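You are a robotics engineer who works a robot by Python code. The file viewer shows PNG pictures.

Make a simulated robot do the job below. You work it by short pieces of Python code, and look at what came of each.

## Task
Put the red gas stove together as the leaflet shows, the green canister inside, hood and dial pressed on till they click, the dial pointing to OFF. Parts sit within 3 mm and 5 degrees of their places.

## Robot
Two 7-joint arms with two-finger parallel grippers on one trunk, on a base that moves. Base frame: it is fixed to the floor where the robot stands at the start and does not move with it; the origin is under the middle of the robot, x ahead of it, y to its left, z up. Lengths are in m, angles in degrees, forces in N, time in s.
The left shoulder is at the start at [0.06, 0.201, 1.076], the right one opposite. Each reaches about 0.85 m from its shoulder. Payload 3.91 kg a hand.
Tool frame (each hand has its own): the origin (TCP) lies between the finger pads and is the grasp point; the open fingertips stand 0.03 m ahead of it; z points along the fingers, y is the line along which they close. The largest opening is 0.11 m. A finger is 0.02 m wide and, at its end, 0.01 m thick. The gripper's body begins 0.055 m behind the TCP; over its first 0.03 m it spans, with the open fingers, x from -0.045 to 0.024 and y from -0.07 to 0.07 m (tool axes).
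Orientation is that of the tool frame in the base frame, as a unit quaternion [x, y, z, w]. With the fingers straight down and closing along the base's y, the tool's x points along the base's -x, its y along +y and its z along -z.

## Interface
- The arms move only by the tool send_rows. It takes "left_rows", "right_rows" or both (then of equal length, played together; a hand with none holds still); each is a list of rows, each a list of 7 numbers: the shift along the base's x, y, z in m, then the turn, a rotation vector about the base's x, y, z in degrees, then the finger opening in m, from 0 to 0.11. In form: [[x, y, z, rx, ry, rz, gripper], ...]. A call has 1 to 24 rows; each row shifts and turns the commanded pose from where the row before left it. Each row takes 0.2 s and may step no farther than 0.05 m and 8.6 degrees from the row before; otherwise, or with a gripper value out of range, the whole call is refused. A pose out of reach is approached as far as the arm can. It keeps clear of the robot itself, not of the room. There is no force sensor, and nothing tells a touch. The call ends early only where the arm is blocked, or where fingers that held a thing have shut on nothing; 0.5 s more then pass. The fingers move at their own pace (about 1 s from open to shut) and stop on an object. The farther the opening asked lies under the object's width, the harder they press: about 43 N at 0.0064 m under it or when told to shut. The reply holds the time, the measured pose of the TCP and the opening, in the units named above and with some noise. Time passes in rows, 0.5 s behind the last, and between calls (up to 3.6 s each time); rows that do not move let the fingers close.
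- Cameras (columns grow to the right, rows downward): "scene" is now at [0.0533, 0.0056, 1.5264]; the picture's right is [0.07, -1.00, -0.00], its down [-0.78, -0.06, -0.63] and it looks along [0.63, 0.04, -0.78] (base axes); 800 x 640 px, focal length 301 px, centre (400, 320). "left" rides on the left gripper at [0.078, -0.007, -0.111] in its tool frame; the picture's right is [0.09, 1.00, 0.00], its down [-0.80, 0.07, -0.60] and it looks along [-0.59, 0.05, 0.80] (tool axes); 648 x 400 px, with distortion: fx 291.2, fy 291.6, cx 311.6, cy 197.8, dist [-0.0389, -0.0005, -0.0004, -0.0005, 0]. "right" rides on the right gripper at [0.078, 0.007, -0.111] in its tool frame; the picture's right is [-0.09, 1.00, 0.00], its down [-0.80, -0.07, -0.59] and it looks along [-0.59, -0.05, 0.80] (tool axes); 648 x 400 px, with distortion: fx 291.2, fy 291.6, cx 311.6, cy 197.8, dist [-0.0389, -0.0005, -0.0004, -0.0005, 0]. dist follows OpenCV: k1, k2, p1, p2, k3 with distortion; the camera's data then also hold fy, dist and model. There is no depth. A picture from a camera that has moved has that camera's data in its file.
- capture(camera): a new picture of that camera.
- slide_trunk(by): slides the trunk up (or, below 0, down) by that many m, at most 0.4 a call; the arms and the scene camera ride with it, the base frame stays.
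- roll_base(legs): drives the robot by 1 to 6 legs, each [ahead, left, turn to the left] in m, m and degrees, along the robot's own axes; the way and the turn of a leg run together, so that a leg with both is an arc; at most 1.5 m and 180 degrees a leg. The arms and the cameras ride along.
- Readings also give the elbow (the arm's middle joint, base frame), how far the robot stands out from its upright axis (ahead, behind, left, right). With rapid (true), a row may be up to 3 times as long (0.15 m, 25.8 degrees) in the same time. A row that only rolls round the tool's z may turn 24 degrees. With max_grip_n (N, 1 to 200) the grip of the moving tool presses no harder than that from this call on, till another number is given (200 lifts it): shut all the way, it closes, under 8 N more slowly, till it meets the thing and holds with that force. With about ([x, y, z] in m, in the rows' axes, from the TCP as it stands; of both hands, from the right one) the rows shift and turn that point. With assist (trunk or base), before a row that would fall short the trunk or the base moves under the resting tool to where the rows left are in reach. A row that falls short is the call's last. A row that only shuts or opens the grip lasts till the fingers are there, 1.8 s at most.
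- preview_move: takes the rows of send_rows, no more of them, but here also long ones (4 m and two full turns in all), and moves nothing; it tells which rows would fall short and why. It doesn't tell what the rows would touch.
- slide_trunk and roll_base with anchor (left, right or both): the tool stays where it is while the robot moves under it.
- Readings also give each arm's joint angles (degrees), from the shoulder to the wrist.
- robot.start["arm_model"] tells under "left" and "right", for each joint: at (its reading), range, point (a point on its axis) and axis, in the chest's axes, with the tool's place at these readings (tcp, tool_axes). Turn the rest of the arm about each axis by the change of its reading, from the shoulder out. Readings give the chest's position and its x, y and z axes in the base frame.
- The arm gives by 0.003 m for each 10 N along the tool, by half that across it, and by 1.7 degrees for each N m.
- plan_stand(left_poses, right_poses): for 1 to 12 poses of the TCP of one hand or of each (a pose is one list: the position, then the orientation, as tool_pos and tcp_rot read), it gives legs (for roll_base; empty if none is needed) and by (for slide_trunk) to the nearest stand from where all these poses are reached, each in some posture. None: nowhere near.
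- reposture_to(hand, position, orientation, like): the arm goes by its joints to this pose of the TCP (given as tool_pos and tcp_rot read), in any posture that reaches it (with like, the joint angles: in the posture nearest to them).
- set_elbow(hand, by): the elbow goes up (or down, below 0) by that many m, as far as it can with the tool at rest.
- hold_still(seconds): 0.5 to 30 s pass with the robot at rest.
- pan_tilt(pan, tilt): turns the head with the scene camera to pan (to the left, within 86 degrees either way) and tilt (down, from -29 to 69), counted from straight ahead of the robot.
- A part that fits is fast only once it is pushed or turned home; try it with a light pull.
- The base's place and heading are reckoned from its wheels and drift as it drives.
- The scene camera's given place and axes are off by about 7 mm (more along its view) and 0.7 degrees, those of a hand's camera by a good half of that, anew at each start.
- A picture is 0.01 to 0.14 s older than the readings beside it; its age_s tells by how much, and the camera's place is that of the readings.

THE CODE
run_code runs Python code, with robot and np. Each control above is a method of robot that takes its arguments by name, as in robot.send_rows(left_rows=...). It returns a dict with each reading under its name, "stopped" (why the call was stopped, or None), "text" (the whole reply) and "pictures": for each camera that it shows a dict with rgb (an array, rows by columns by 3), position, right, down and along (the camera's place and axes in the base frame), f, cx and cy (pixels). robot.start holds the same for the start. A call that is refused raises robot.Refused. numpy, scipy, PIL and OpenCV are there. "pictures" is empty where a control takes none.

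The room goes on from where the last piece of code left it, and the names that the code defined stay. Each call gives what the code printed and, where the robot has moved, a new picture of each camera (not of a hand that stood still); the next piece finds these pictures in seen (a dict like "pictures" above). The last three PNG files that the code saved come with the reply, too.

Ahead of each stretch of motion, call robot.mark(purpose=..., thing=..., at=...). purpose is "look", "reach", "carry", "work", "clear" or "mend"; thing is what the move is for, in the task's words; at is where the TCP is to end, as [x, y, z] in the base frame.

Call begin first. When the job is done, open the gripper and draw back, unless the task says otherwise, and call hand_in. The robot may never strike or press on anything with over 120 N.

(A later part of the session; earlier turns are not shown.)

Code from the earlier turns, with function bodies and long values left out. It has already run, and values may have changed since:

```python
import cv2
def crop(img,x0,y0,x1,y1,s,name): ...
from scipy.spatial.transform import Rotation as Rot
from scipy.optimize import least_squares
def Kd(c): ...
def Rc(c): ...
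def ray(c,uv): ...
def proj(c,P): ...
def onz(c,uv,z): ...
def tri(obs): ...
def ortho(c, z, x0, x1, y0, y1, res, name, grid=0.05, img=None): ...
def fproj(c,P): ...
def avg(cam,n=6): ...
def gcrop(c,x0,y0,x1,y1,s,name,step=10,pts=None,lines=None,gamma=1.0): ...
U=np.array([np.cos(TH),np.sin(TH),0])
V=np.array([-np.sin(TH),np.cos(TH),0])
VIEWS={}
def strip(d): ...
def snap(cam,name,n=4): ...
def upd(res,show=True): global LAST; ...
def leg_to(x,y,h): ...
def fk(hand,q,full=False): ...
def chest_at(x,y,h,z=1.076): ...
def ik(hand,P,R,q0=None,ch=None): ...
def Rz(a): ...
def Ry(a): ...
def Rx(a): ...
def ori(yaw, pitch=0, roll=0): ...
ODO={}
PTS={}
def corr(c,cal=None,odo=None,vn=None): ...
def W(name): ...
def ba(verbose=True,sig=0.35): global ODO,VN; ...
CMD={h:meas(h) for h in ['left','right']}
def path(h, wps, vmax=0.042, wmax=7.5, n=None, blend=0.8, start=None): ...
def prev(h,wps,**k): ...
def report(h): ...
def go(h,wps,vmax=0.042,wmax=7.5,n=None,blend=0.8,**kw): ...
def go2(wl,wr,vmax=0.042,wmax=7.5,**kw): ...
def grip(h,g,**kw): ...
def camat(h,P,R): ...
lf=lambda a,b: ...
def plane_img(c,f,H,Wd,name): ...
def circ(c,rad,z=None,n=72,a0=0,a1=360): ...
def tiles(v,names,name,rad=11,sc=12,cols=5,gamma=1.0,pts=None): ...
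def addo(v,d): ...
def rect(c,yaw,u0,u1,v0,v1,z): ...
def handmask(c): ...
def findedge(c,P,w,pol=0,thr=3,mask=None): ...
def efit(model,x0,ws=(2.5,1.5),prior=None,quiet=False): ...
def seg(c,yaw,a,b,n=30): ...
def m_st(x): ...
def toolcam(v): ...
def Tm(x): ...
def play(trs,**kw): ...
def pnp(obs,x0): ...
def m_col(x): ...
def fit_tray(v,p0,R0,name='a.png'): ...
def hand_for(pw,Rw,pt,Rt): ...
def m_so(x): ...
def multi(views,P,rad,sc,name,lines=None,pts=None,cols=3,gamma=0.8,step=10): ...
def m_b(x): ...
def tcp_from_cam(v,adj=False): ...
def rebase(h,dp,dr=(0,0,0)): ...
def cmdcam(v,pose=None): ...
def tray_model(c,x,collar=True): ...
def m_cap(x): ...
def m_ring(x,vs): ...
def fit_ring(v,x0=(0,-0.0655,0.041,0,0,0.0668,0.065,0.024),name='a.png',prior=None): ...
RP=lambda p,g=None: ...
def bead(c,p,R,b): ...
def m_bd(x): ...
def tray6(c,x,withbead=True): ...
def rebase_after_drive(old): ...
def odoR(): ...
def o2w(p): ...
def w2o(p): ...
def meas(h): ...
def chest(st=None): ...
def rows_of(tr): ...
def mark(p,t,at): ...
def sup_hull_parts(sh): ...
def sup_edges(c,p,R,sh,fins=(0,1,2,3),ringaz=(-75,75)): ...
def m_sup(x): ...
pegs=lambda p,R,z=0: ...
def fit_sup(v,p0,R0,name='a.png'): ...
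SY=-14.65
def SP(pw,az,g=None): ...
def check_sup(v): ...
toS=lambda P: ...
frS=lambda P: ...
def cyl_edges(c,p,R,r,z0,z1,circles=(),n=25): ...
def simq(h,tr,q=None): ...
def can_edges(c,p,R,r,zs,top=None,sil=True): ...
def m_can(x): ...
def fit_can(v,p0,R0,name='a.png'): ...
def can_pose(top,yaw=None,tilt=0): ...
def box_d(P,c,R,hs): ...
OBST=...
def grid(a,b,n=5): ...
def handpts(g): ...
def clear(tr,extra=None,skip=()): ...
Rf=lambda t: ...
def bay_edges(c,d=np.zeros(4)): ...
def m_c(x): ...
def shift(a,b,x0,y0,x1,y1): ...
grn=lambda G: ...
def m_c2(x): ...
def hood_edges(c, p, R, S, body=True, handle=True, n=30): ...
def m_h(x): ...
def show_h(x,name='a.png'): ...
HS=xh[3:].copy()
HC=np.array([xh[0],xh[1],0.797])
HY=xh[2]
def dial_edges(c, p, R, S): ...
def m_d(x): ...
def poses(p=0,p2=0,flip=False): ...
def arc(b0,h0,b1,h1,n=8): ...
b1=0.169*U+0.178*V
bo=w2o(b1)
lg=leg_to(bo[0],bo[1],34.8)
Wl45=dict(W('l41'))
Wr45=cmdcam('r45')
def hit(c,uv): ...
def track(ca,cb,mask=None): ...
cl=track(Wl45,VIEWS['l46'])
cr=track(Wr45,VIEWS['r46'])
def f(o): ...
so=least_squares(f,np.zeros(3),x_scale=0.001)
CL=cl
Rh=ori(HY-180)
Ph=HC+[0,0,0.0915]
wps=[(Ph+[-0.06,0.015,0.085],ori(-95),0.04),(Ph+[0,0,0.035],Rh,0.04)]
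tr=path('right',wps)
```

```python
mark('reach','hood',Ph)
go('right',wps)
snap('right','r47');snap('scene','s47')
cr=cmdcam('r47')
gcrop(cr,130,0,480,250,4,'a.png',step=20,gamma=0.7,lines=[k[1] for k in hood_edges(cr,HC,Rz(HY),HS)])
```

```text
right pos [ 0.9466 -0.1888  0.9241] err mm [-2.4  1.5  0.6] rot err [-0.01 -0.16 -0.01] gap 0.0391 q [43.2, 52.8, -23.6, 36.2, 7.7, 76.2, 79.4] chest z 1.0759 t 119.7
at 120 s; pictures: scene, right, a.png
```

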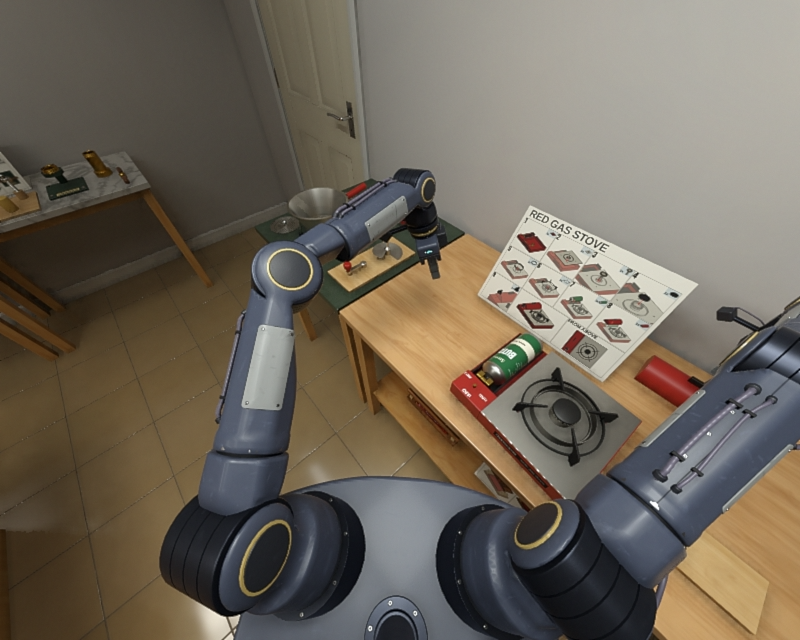

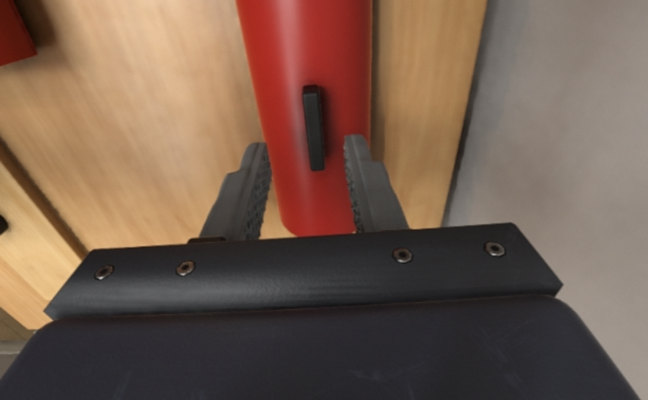

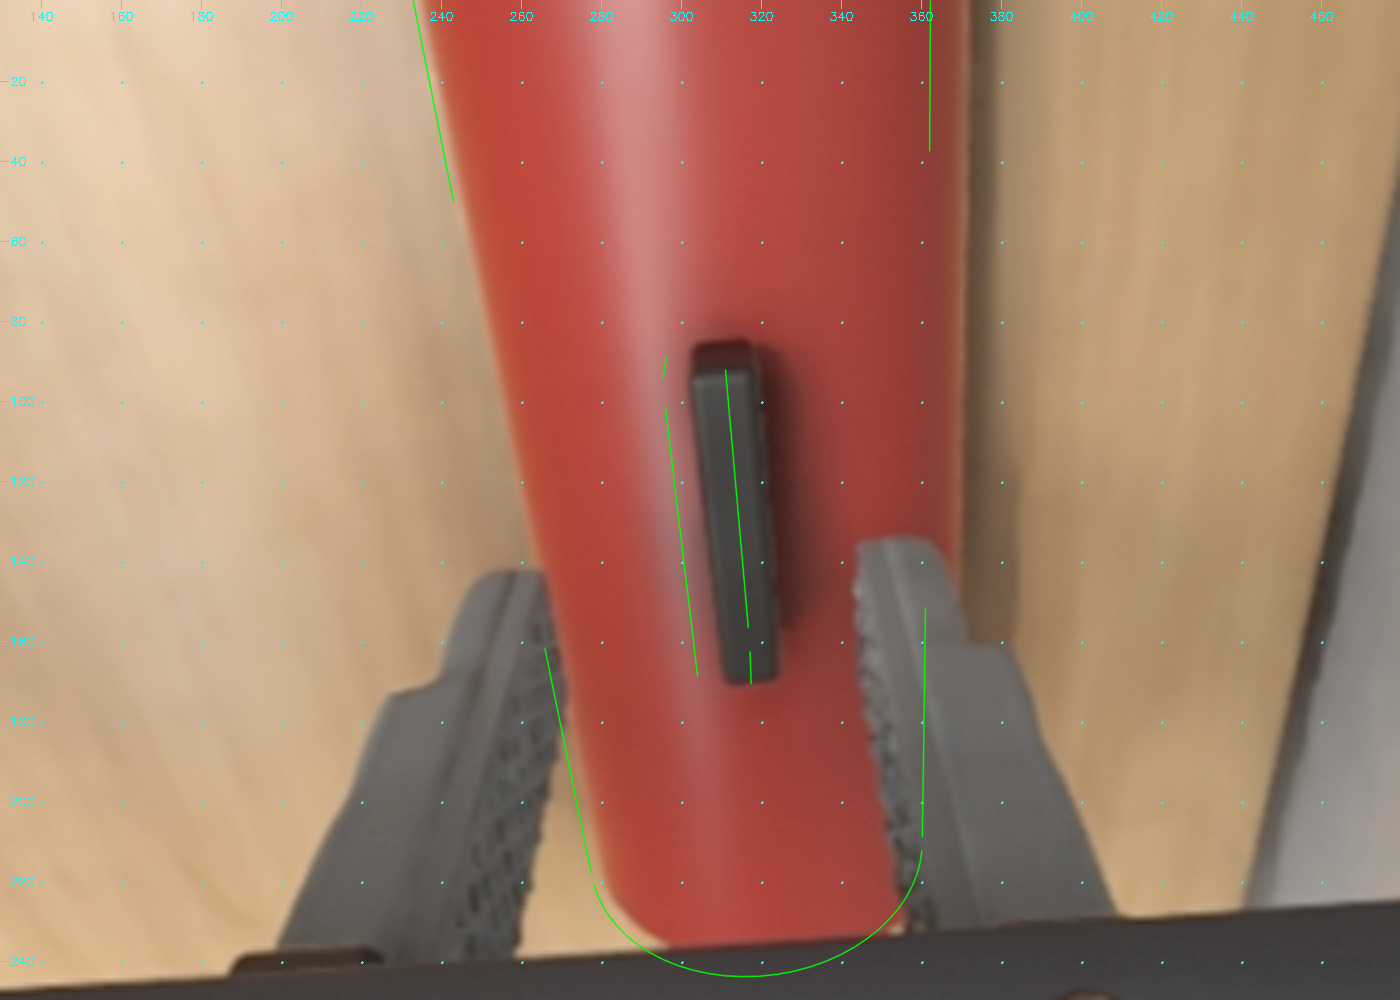

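```python
def hood_top(c,p,R,S,ends=True):
    L,a,h0,b,hl,ht,hh,ho=S;q=R.T@(c['position']-p);T=lambda P:np.array(P)@R.T+p;o=[]
    ln=lambda A,B,k:(c,T(np.linspace(A,B,k+2)[1:-1]))
    qy,qz=q[1]/a,(q[2]-h0)/b;az=np.arctan2(qz,qy);da=np.arccos(1/np.hypot(qy,qz));e=np.sign(q[0])
    for s_,t in((1,az-da),(-1,az+da)):
        y,z=a*np.cos(t),h0+b*np.sin(t);o.append(ln([-L/2,y,z],[L/2,y,z],80))
    zb=h0+b;zt=zb+hh
    o+=[ln([-hl/2,s*ht/2,zt-0.0005],[hl/2,s*ht/2,zt-0.0005],20) for s in(-1,1)]
    o+=[ln([e*hl/2,-ht*.4,zb],[e*hl/2,ht*.4,zb],8),ln([-e*hl/2,-ht*.4,zt-0.0003],[-e*hl/2,ht*.4,zt-0.0003],8)]
    if ends:
        tt=np.linspace(az-da+0.05,az+da-0.05,40);o.append((c,T(np.c_[np.full(40,-e*L/2),a*np.cos(tt),h0+b*np.sin(tt)])))
    return o
HV=[W(k) for k in('r28','r36','l1','l2','s29','s18','s46')]
def m_h2(x):
    S=np.r_[x[3:10],0];o=hood_top(cr,np.array([x[0],x[1],0.797+x[10]]),Rz(x[2]),S)
    for i,c in enumerate(HV): o+=hood_edges(c,np.array([x[0],x[1],0.797])+x[12+3*i:15+3*i],Rz(x[2]+x[11]),S,n=12,handle=c['cam']!='scene')
    return o
x0=np.r_[HC[0]+0.004,HC[1]-0.0005,HY,0.21,0.042,0.0104,0.048,0.05,0.0085,0.0146,0,0,[-0.003,0.0005,0]*len(HV)]
x=efit(m_h2,x0,ws=(4,3,2,1.5),prior=[.01,.01,3,.01,.005,.01,.01,.005,.002,.005,.0004,.2]+[.001,.001,.0005]*len(HV))
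gcrop(cr,200,0,420,250,5,'a.png',step=20,gamma=0.7,lines=[k[1] for k in m_h2(x) if k[0] is cr])
print(tcp_from_cam('r47',True)[0]-CMD['right'][0])
```

```text
fit [ 0.9533 -0.1911 79.6526  0.2107  0.0428  0.0077  0.0469  0.0505  0.0099  0.0143  0.0026 -0.2692 -0.0026  0.0005  0.0003  0.0001 -0.0003  0.0018 -0.0028
 -0.      0.0002  0.0007 -0.0016  0.0005 -0.003   0.0005 -0.0002 -0.0024 -0.0003  0.0001  0.0009 -0.0013  0.0004] [(49, -0.03, 0.14), (34, 0.06, 0.12), (20, 0.2, 0.45), (20, -0.17, 0.17), (8, 0.0, 0.06), (8, 0.06, 0.06), (4, 0.25, 0.25), (12, -0.04, 0.06), (12, 0.07, 0.07), (9, -0.02, 0.04), (12, 0.03, 0.05), (5, 0.19, 0.19), (12, 0.06, 0.18), (14, 0.24, 0.24), (14, -0.18, 0.18), (6, 0.02, 0.06), (6, -0.38, 0.38), None, (11, -0.05, 0.05), (12, -0.06, 0.06), (4, -0.31, 0.31), (10, -0.21, 0.29), (1, 0.03, 0.03), (14, 0.06, 0.08), (14, 0.18, 0.18), (6, 0.2, 0.2), (6, -0.04, 0.07), (12, 0.04, 0.1), (4, -0.04, 0.16), (12, -0.04, 0.15), None, (12, -0.01, 0.27), None, (14, 0.16, 0.16), (13, -0.07, 0.07), (6, -0.02, 0.09), None, (9, -0.04, 0.06), (12, -0.13, 0.17), (11, -0.03, 0.11), (9, -0.03, 0.04), (4, -0.26, 0.26), (5, 0.22, 0.64), (14, 0.13, 0.13), (14, 0.03, 0.11), (6, -0.34, 0.34), (6, 0.57, 0.57), (12, 0.15, 0.15), (12, 0.13, 0.13), (12, -0.23, 0.23), (12, -0.18, 0.18), (12, -0.06, 0.1), (12, 0.07, 0.17), (12, 0.15, 0.15), (12, 0.14, 0.14), (12, -0.12, 0.12), (12, -0.08, 0.08), (12, -0.03, 0.12), (9, 0.36, 0.59), (12, 0.17, 0.17), (12, 0.05, 0.06), (12, -0.05, 0.05), (9, -0.22, 0.23), (12, 0.06, 0.1), (4, -0.37, 0.37)]
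[-0.0004  0.0012  0.0009]
at 120 s; pictures: a.png
```

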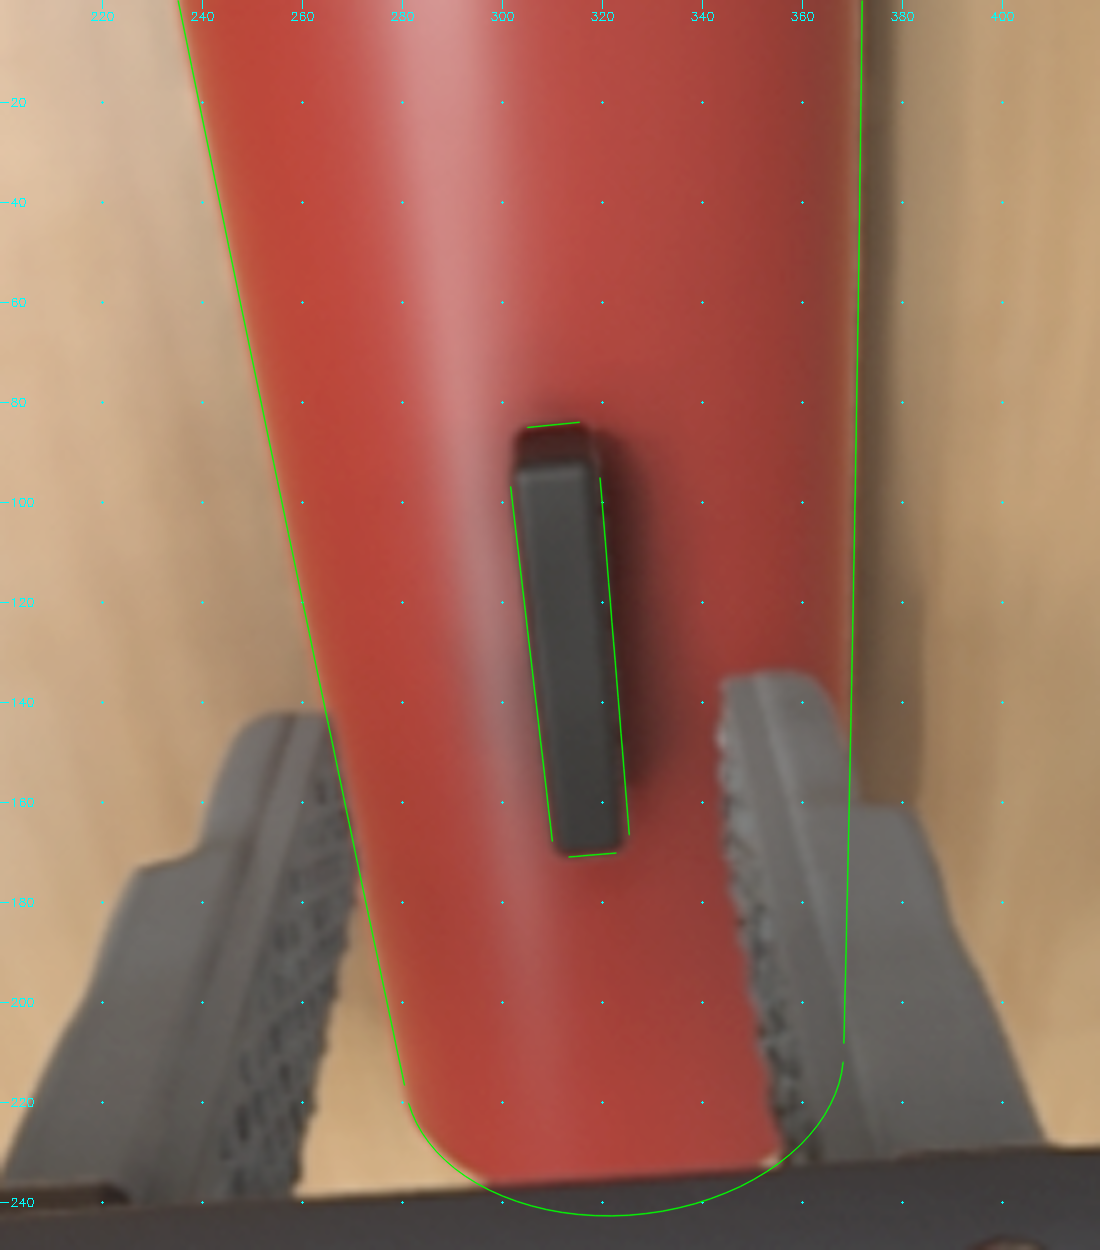

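```python
HS=np.r_[x[3:10],0];Ph=np.array([x[0],x[1],0.8877]);Rh=ori(x[2]-180)
mark('reach','hood',Ph)
go('right',[(Ph+[0,0,0.018],Rh,0.032),(Ph,Rh,0.026)],vmax=0.014)
snap('right','r48')
def fit_hood(v,p0,name='a.png',pr=[.003,.003,.003,2,2,2]):
    ct=toolcam(v);R0=np.diag([1.,-1,-1])
    m=lambda x:hood_top(ct,np.array(x[:3]),Rot.from_rotvec(np.radians(x[3:])).as_matrix()@R0,HS)
    x=efit(m,p0,ws=(5,3,1.5),prior=pr)
    gcrop(ct,180,0,440,250,4,name,step=20,gamma=0.7,lines=[k[1] for k in m(x)]);return x
xg=fit_hood('r48',[0,0,0.0881,0,0,0],pr=[.003,.003,.003,.1,.1,2])
if abs(xg[1])<0.0015 and abs(xg[0])<0.003 and abs(xg[2]-0.0881)<0.003:
    grip('right',0.0);snap('right','r49');xg=fit_hood('r49',xg,'b.png')
```

```text
right pos [ 0.9529 -0.1902  0.8875] err mm [-0.3  0.9 -0.2] rot err [ 0.01  0.16 -0.08] gap 0.0272 q [44.5, 57.0, -23.1, 34.4, 8.1, 74.0, 79.0] chest z 1.0759 t 121.1
fit [-0.0007  0.0002  0.0871  0.0088  0.056   0.0084] [(33, 0.03, 0.11), (31, -0.01, 0.08), (20, 0.55, 0.6), (20, -0.21, 0.26), (8, -0.07, 0.07), (8, 0.11, 0.11), None]
right pos [ 0.9528 -0.1891  0.8864] err mm [-0.5  2.  -1.3] rot err [-0.06  0.25 -0.08] gap 0.0093 q [44.6, 57.2, -23.1, 34.1, 8.2, 74.2, 79.0] chest z 1.0759 t 121.9
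fit [-0.0004  0.0003  0.0867 -0.1133  0.3427 -0.0332] [(33, 0.01, 0.07), (38, -0.01, 0.11), (2, 0.89, 0.89), (3, -0.31, 0.31), (8, 0.07, 0.07), (4, -0.12, 0.12), None]
at 122 s; pictures: scene, right, a.png, b.png
```

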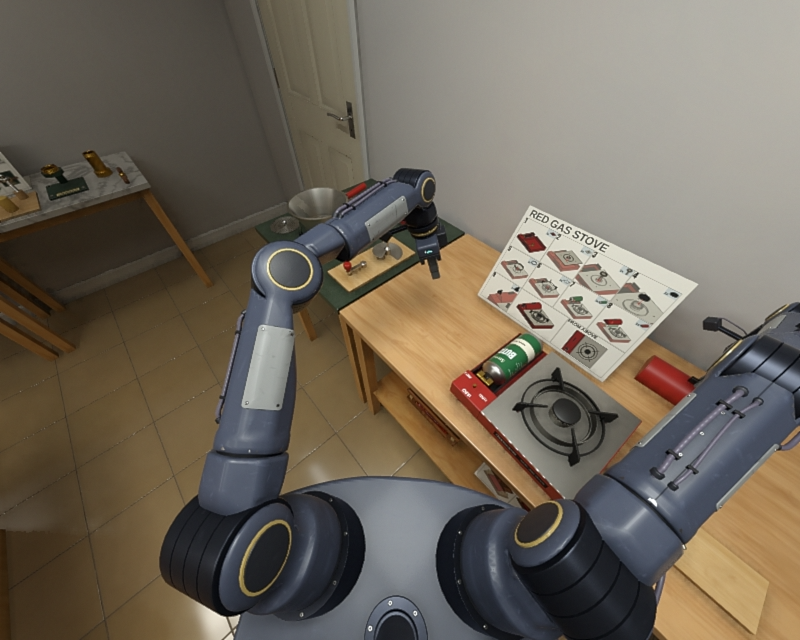

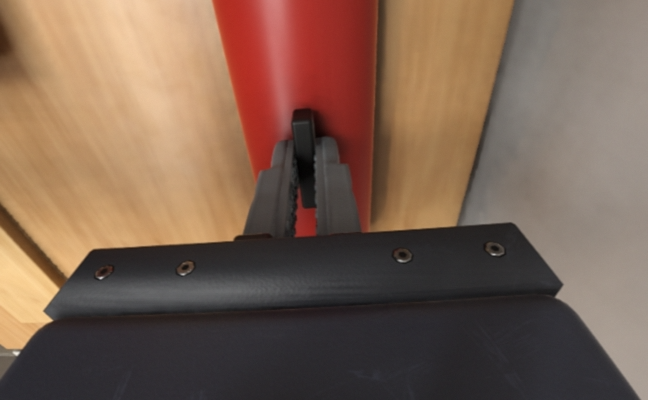

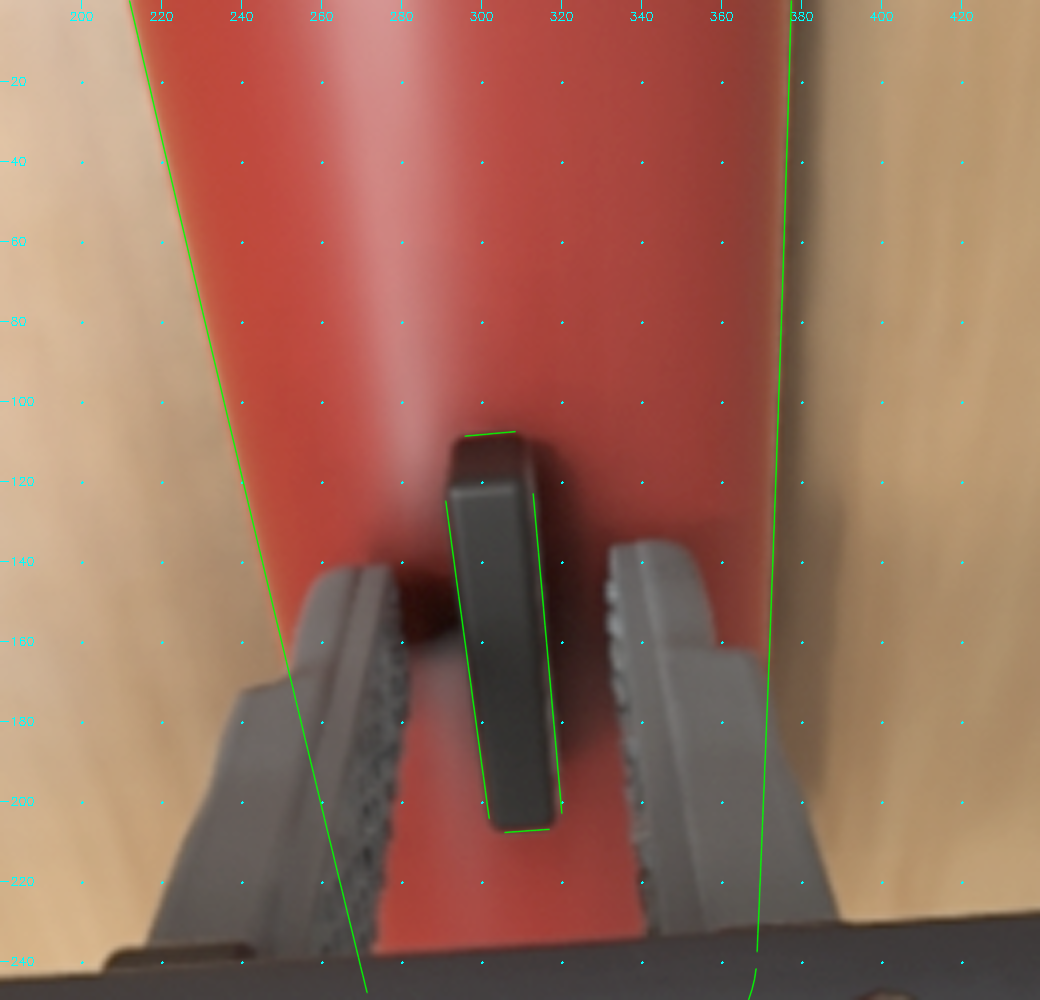

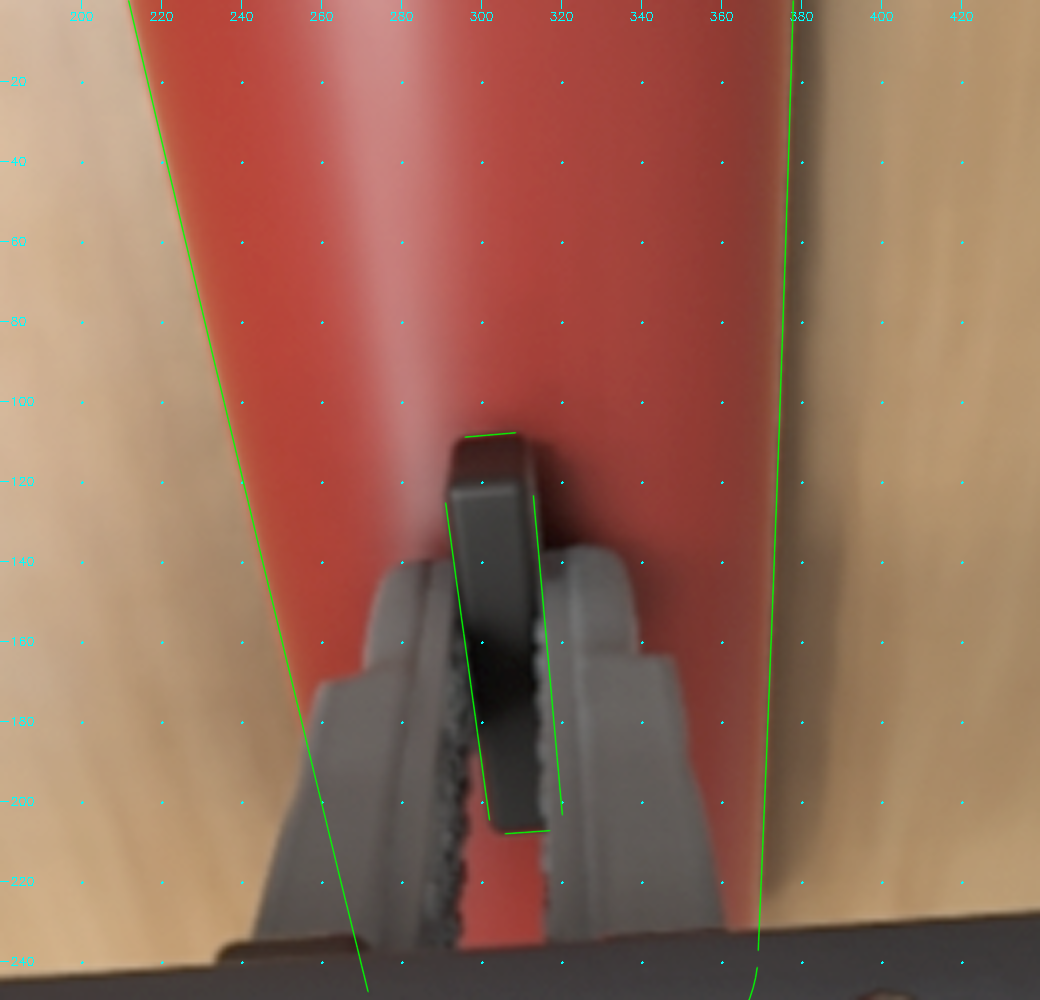

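```python
ph=np.array([-0.0005,0.0003,0.0868])
def hood_pose(b,yaw=None):
    R=ori(SY if yaw is None else yaw);return np.array(b)-R@ph,R,None
HPT=grid([-0.1055,-0.043,0.032],[0.1055,0.043,0.0868],9)
P0=CMD['right'][0]
wps=[(P0+[-0.004,0,0.04],None,None),hood_pose([0.86,-0.16,0.915],-85),hood_pose([0.775,0.0,0.94],-50),hood_pose(frS([0.028,0.15,0.935]),SY-2),hood_pose(frS([0.0285,0.1685,0.905])),hood_pose(frS([0.0285,0.1685,0.887]))]
tr=path('right',wps,vmax=0.036,wmax=6.5);clear(tr[2:],HPT,skip=('hood',))
for p,R,g in tr: print(np.round(toS(p+R@ph),3),round(np.degrees(np.arctan2(-R[1,0],-R[0,0])),1))
print(simq('right',tr)[-1])
prev('right',wps)
```

```text
18 {'leaflet': (0.027, 3), 'stove': (0.029, 17), 'support': (0.025, 6), 'board': (0.147, 7), 'table': (0.042, 0), 'box': (0.023, 17), 'can': (0.005, 17)}
[ 0.335 -0.161  0.801] -100.3
[ 0.334 -0.161  0.813] -100.3
[ 0.325 -0.161  0.839] -99.3
[ 0.303 -0.159  0.863] -95.8
[ 0.276 -0.157  0.884] -91.5
[ 0.25  -0.154  0.904] -87.0
[ 0.225 -0.14   0.917] -81.6
[ 0.203 -0.118  0.922] -75.5
[ 0.182 -0.094  0.926] -69.3
[ 0.16  -0.07   0.931] -63.1
[ 0.138 -0.047  0.935] -56.9
[ 0.117 -0.022  0.939] -50.7
[0.1   0.007 0.939] -44.6
[0.085 0.038 0.938] -38.6
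[0.069 0.068 0.937] -32.6
[0.054 0.099 0.936] -26.6
[0.038 0.13  0.935] -20.7
[0.03  0.155 0.922] -16.4
[0.028 0.168 0.899] -14.7
[0.028 0.168 0.887] -14.6
(array([ -0.6,  28.8,  -3.5,  96.6, -22.5,  55.8,  59.5]), 0.0)
every row is in reach
at 122 s; pictures: scene
```

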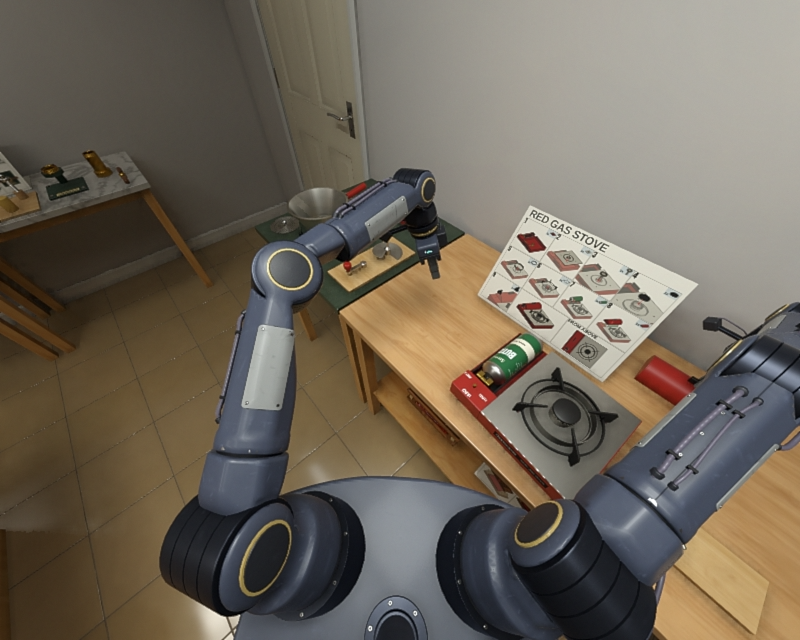

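```python
wps[1]=hood_pose([0.855,-0.175,0.92],-85)
tr=path('right',wps,vmax=0.036,wmax=6.5);clear(tr[2:],HPT,skip=('hood',))
mark('carry','hood',hood_pose(frS([0.0285,0.1685,0.8364]))[0])
go('right',wps,vmax=0.036,wmax=6.5)
snap('right','r50');snap('left','l50');snap('scene','s50')
xg=fit_hood('r50',xg,'b.png')
print(shift('l46','l50',35,40,120,100))
CL['rgb']=VIEWS['l50']['rgb']
gcrop(CL,0,30,280,270,5,'a.png',step=20,gamma=0.7,lines=[k[1] for k in hood_edges(CL,frS([0.0285,0.1685,0.887]),Rz(SY),HS)])
```

```text
18 {'leaflet': (0.04, 3), 'stove': (0.029, 17), 'support': (0.028, 6), 'board': (0.145, 7), 'table': (0.042, 0), 'box': (0.023, 17), 'can': (0.005, 17)}
right pos [0.7384 0.2058 0.9745] err mm [-1.2  1.6  0.7] rot err [ 0.2  -0.25 -0.01] gap 0.0093 q [-1.1, 28.6, -3.7, 96.9, -22.3, 55.5, 59.7] chest z 1.0762 t 126.2
fit [-0.0006 -0.0003  0.0873  0.2485  0.4064  0.1708] [(33, -0.02, 0.04), (37, 0.01, 0.08), (2, -0.79, 0.79), (4, 0.48, 0.48), (8, 0.04, 0.06), (4, -0.1, 0.11), None]
(array([-0.09, -0.04]), 0.999)
at 126 s; pictures: scene, right, b.png, a.png
```

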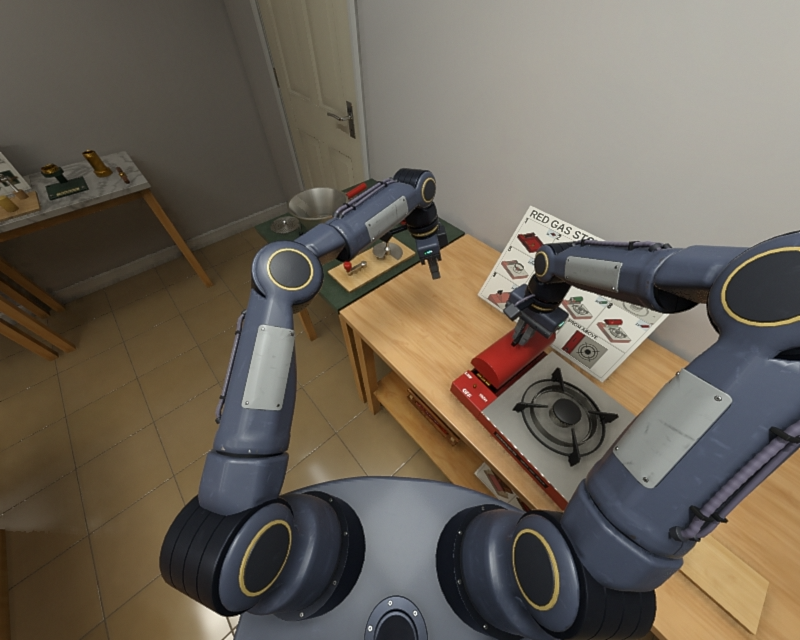

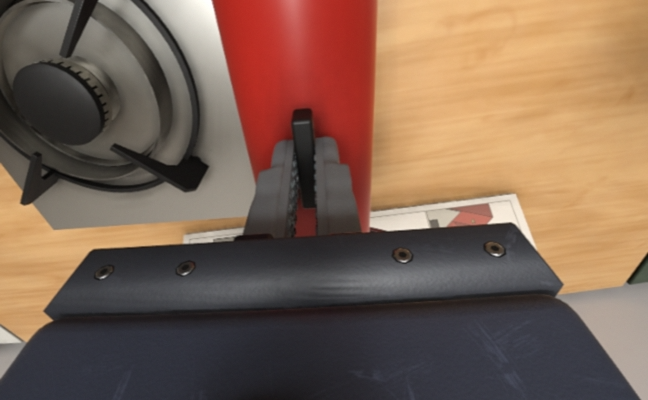

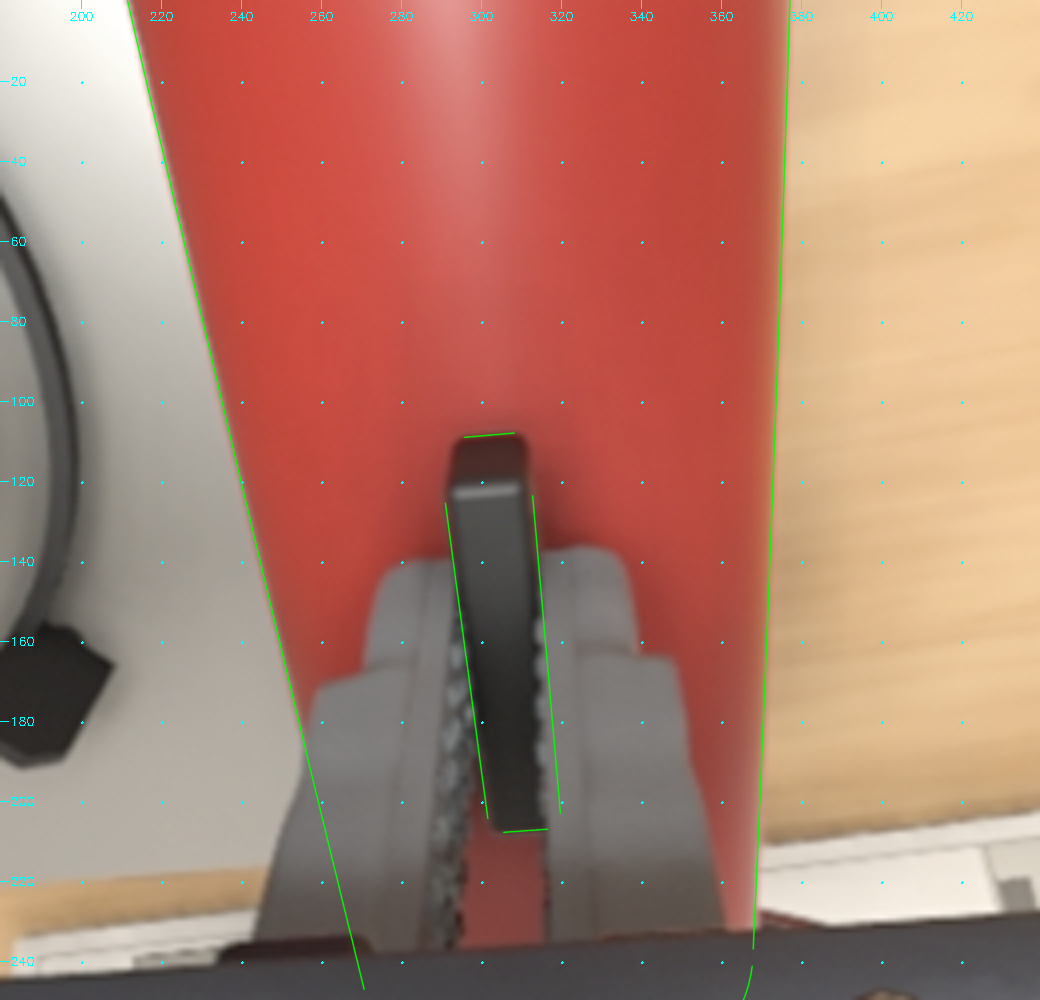

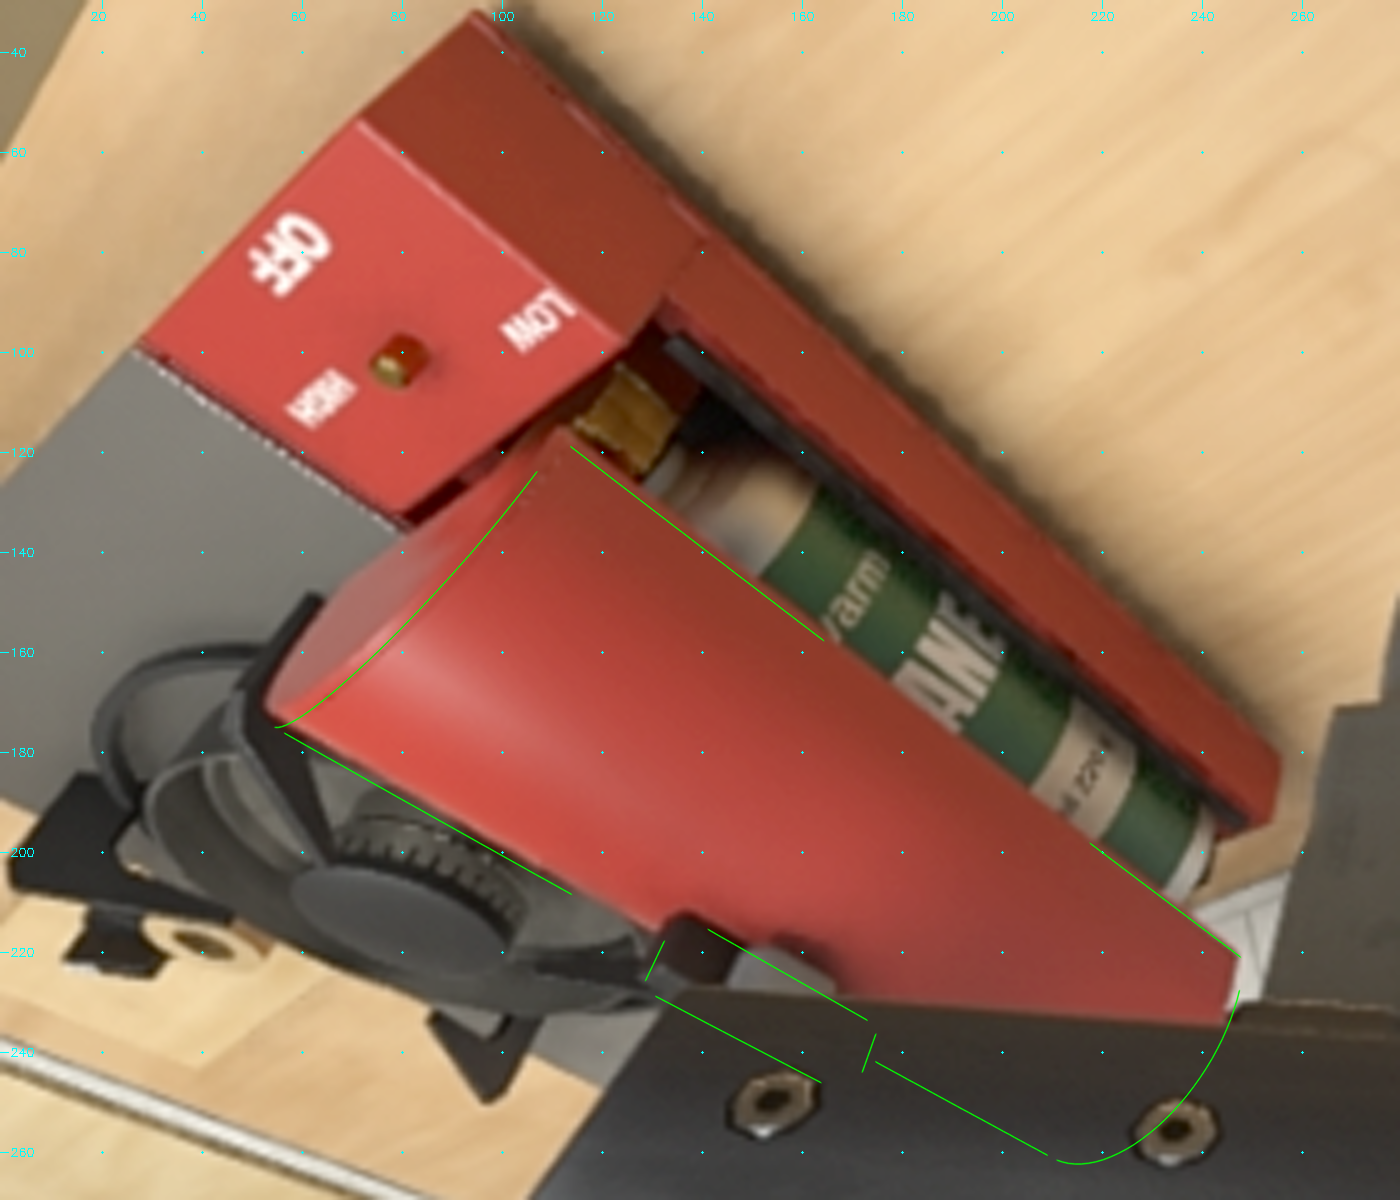

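```python
for k in('2trFR','2trFL','2trBL','2trBR','2boxBR','2boxBL','wallBL','railLb','railLf','railRb','railRf','tabTL','tabTR','tabFL','2spindle','boxFL'): print(k,toS(PTS[k]))
def hood_side(c,p,R,S):
    L,a,h0,b,hl,ht,hh,ho=S;q=R.T@(c['position']-p);T=lambda P:np.array(P)@R.T+p
    ln=lambda A,B,k:(c,T(np.linspace(A,B,k+2)[1:-1]))
    qy,qz=q[1]/a,(q[2]-h0)/b;az=np.arctan2(qz,qy);da=np.arccos(1/np.hypot(qy,qz));t=az+da
    arcp=lambda e,t0,t1,n:(c,T(np.c_[np.full(n,e*L/2),a*np.cos(np.linspace(t0,t1,n)),h0+b*np.sin(np.linspace(t0,t1,n))]))
    return [ln([-L/2,a,0],[L/2,a,0],60),ln([-L/2,a*np.cos(t),h0+b*np.sin(t)],[-0.04,a*np.cos(t),h0+b*np.sin(t)],30),arcp(-1,t+0.05,np.pi-0.2,20),ln([-L/2,-a,0],[-L/2,a,0],30),arcp(1,0,t-0.05,40),ln([L/2,a,0],[L/2,a,h0],4)]
def m_hl(x):
    S=HS.copy();S[0]+=x[6];S[3]+=x[7]
    return hood_side(CL,frS(x[:3]),Rz(SY+x[3])@Ry(x[4])@Rx(x[5]),S)
x=efit(m_hl,[0.027,0.1685,0.8865,0,0,0,0,0],ws=(5,3,1.5),prior=[.01,.01,.0003,1,1,.1,.002,.002])
gcrop(CL,30,80,270,250,6,'a.png',step=20,gamma=0.7,lines=[k[1] for k in m_hl(x)])
cr=cmdcam('r50')
TRU,TRV=0.1335,0.1151
gcrop(cr,0,0,260,250,5,'b.png',step=20,gamma=0.7,lines=[np.array([PTS[k] for k in('2trFL','2trBL')])[[0]]+np.linspace(0,1,20)[:,None]*(PTS['2trBL']-PTS['2trFL']),np.linspace(PTS['2trBL'],PTS['2trBR'],30)[:15]])
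```

```text
2trFR [-0.134   0.1165  0.8581]
2trFL [0.134  0.1155 0.8578]
2trBL [ 0.1341 -0.1155  0.8583]
2trBR [-0.134  -0.1159  0.8577]
2boxBR [-0.0774  0.1176  0.855 ]
2boxBL [-0.0776  0.2103  0.8548]
wallBL [0.1338 0.2113 0.8362]
railLb [0.128  0.2051 0.84  ]
railLf [-0.0698  0.2051  0.8398]
railRb [0.1277 0.1319 0.84  ]
railRf [-0.0697  0.1321  0.8396]
tabTL [0.1301 0.1931 0.855 ]
tabTR [0.1297 0.1447 0.8555]
tabFL [0.1239 0.193  0.8363]
2spindle [-0.1005  0.168   0.8633]
boxFL [-0.1339  0.2101  0.8552]
fit [ 0.0263  0.1703  0.8865 -0.3983 -0.0555 -0.0006  0.     -0.0003] [(48, -0.02, 0.09), (30, 0.03, 0.07), (20, -0.02, 0.06), (29, -0.0, 0.11), None, None]
at 126 s; pictures: a.png, b.png
```

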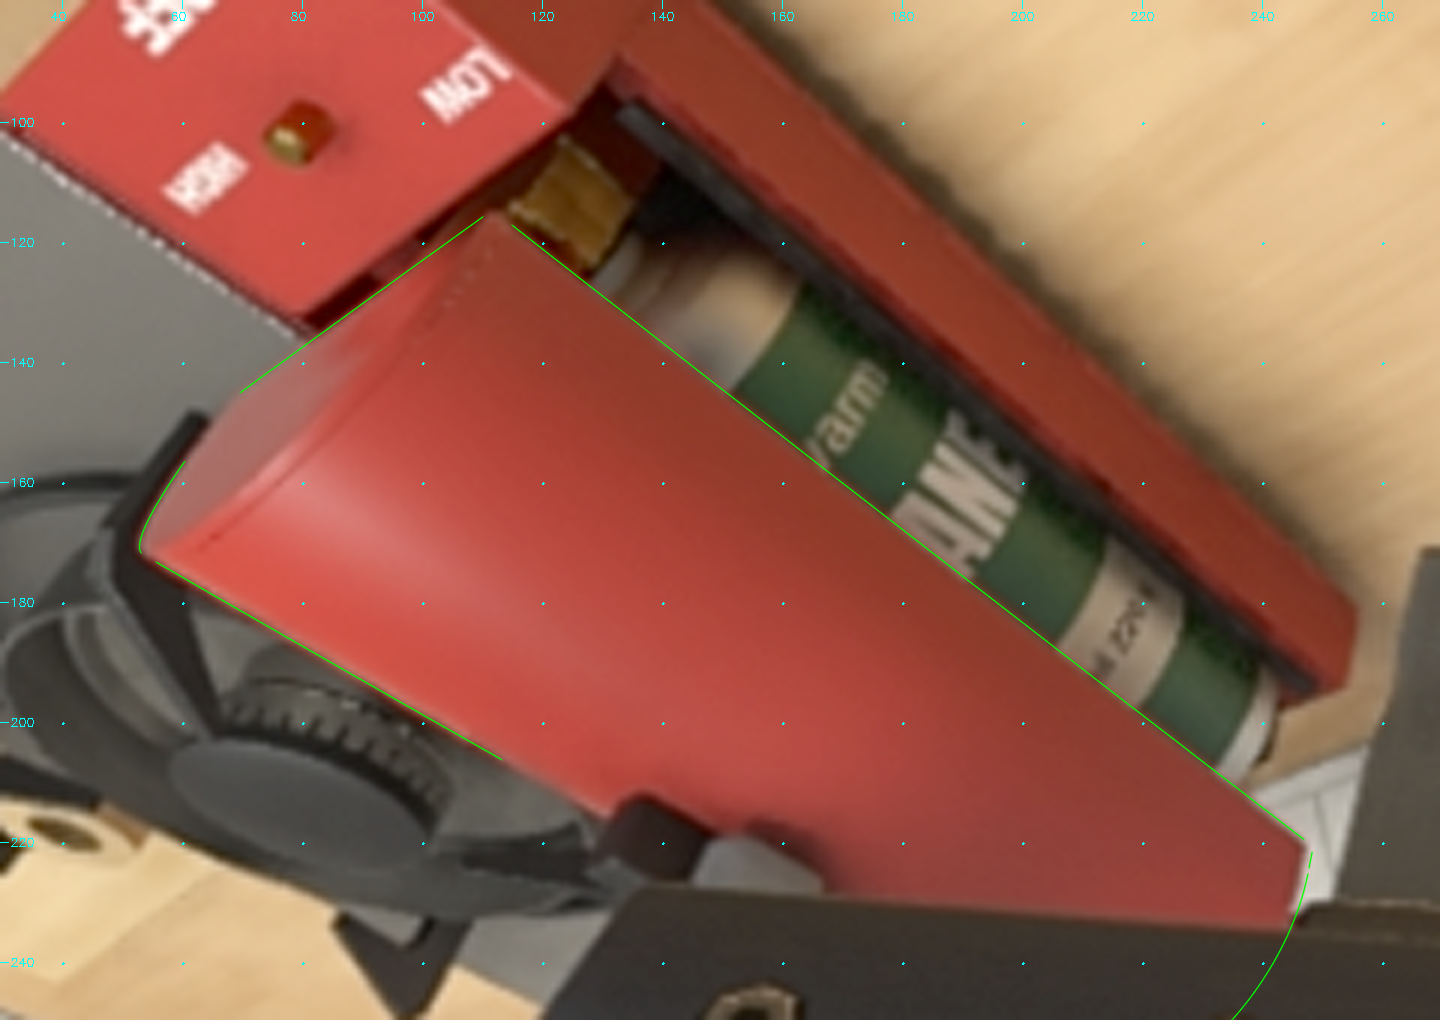

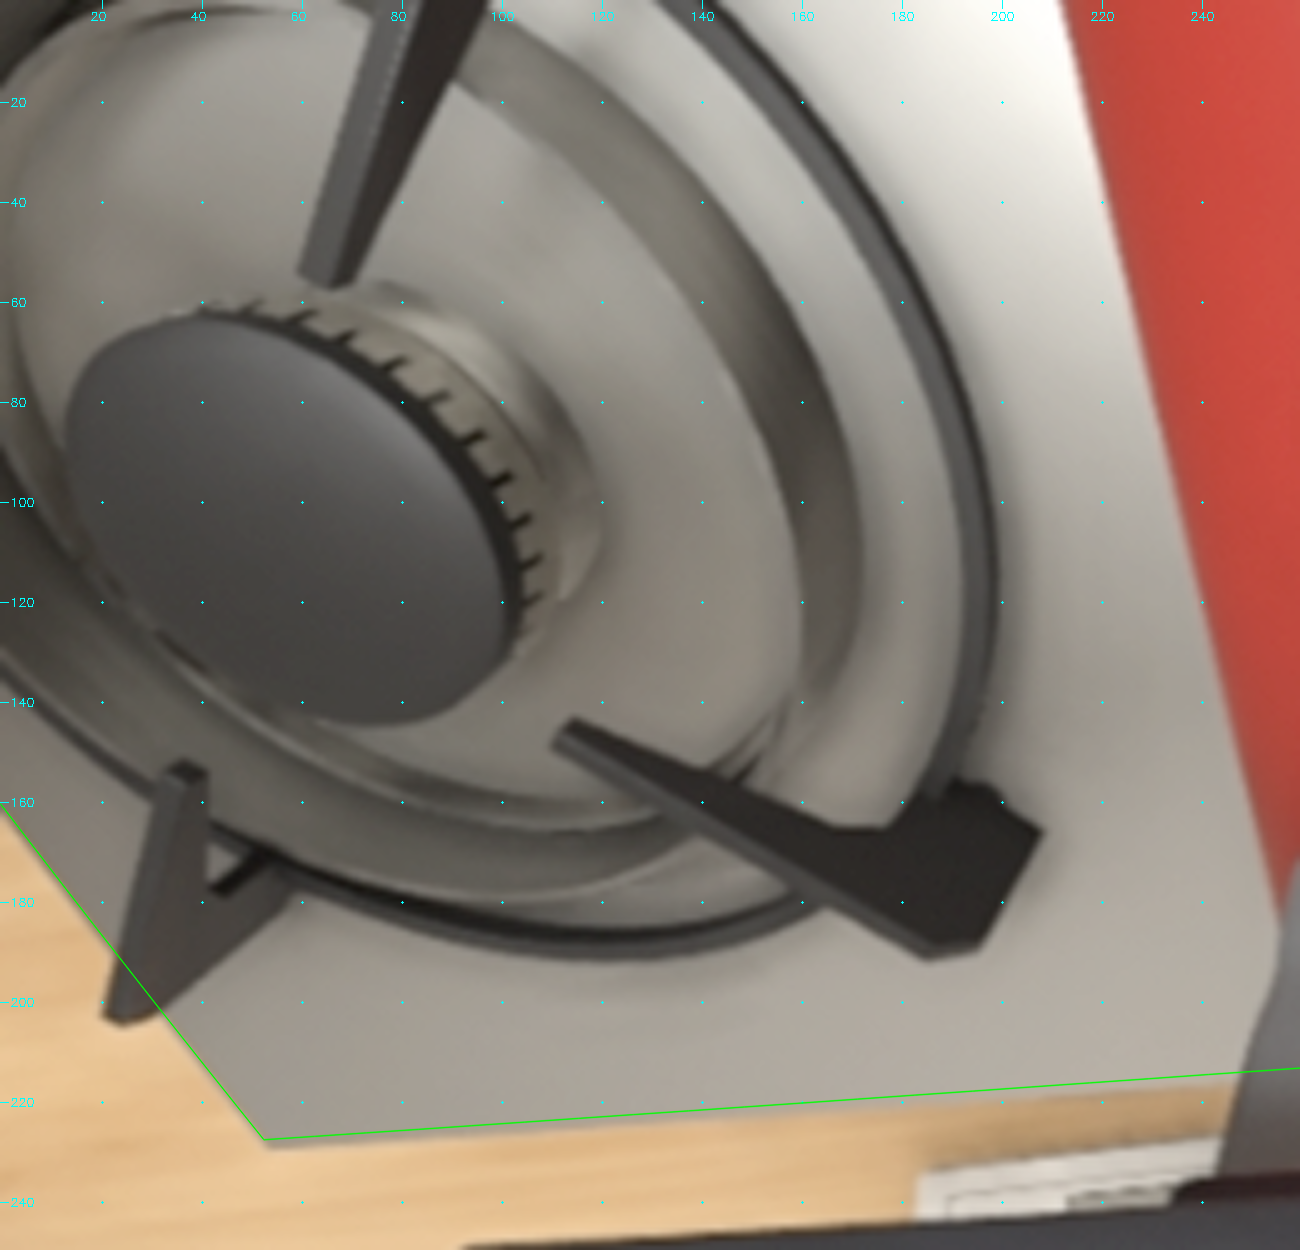

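```python
HU,HVv,HYw=0.0311,0.1672,SY+0.35
go('right',[hood_pose(frS([HU,HVv,0.88]),HYw),hood_pose(frS([HU,HVv,0.863]),HYw)],vmax=0.009)
snap('right','r51');snap('left','l51')
CL['rgb']=VIEWS['l51']['rgb']
x=efit(m_hl,[0.029,0.1685,0.8625,0,0,0,0,0],ws=(4,2.5,1.5),prior=[.01,.01,.0003,1,1,.1,.002,.002])
gcrop(CL,30,80,270,250,6,'a.png',step=20,gamma=0.7,lines=[k[1] for k in m_hl(x)])
cr=cmdcam('r51')
def tray_e(c,d):
    T=lambda P:(np.array(P)-[0.028,0.1685,0])@Rz(SY+d[3]).T+frS([0.028+d[0],0.1685+d[1],d[2]])
    grey=lambda G:abs(G[...,2]-G[...,0])
    return [(c,T(np.linspace([-0.07,0.1151,0.8585],[0.1,0.1151,0.8585],50)),lambda G:abs(G[...,2])),(c,T(np.linspace([0.134,0.11,0.858],[0.1341,-0.11,0.858],50)),grey),(c,T(np.linspace([0.13,-0.1155,0.858],[0.0,-0.1157,0.858],50)),grey)]
d=efit(lambda d:tray_e(cr,d),np.array([0.002,-0.001,0,0.3]),ws=(4,2),prior=[.01,.01,1e-3,1])
gcrop(cr,0,0,420,250,3,'b.png',step=20,gamma=0.7,lines=[k[1] for k in tray_e(cr,d)])
xg=fit_hood('r51',xg,None)
```

```text
right pos [0.7398 0.2026 0.9508] err mm [-2.   0.4  1. ] rot err [ 0.01  0.11 -0.02] gap 0.0093 q [0.1, 31.0, -4.2, 97.9, -22.8, 51.9, 59.1] chest z 1.0761 t 127.4
fit [ 0.0287  0.1689  0.8625  2.2876 -1.7807  0.0001  0.      0.001 ] [(50, 0.05, 0.18), (30, 0.03, 0.07), (20, 0.49, 0.49), (30, -0.35, 0.65), None, None]
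fit [0.001  0.0009 0.0013 0.0757] [(28, -0.0, 0.09), (22, -0.01, 0.04), (14, -0.02, 0.12)]
fit [ 0.0014 -0.0015  0.0827  1.6858  0.6966  0.2885] [(32, -0.09, 0.12), (35, 0.05, 0.15), (2, -1.32, 1.32), (4, 0.45, 0.45), (8, -0.11, 0.11), (4, 1.39, 1.39), None]
at 127 s; pictures: scene, right, a.png, b.png
```

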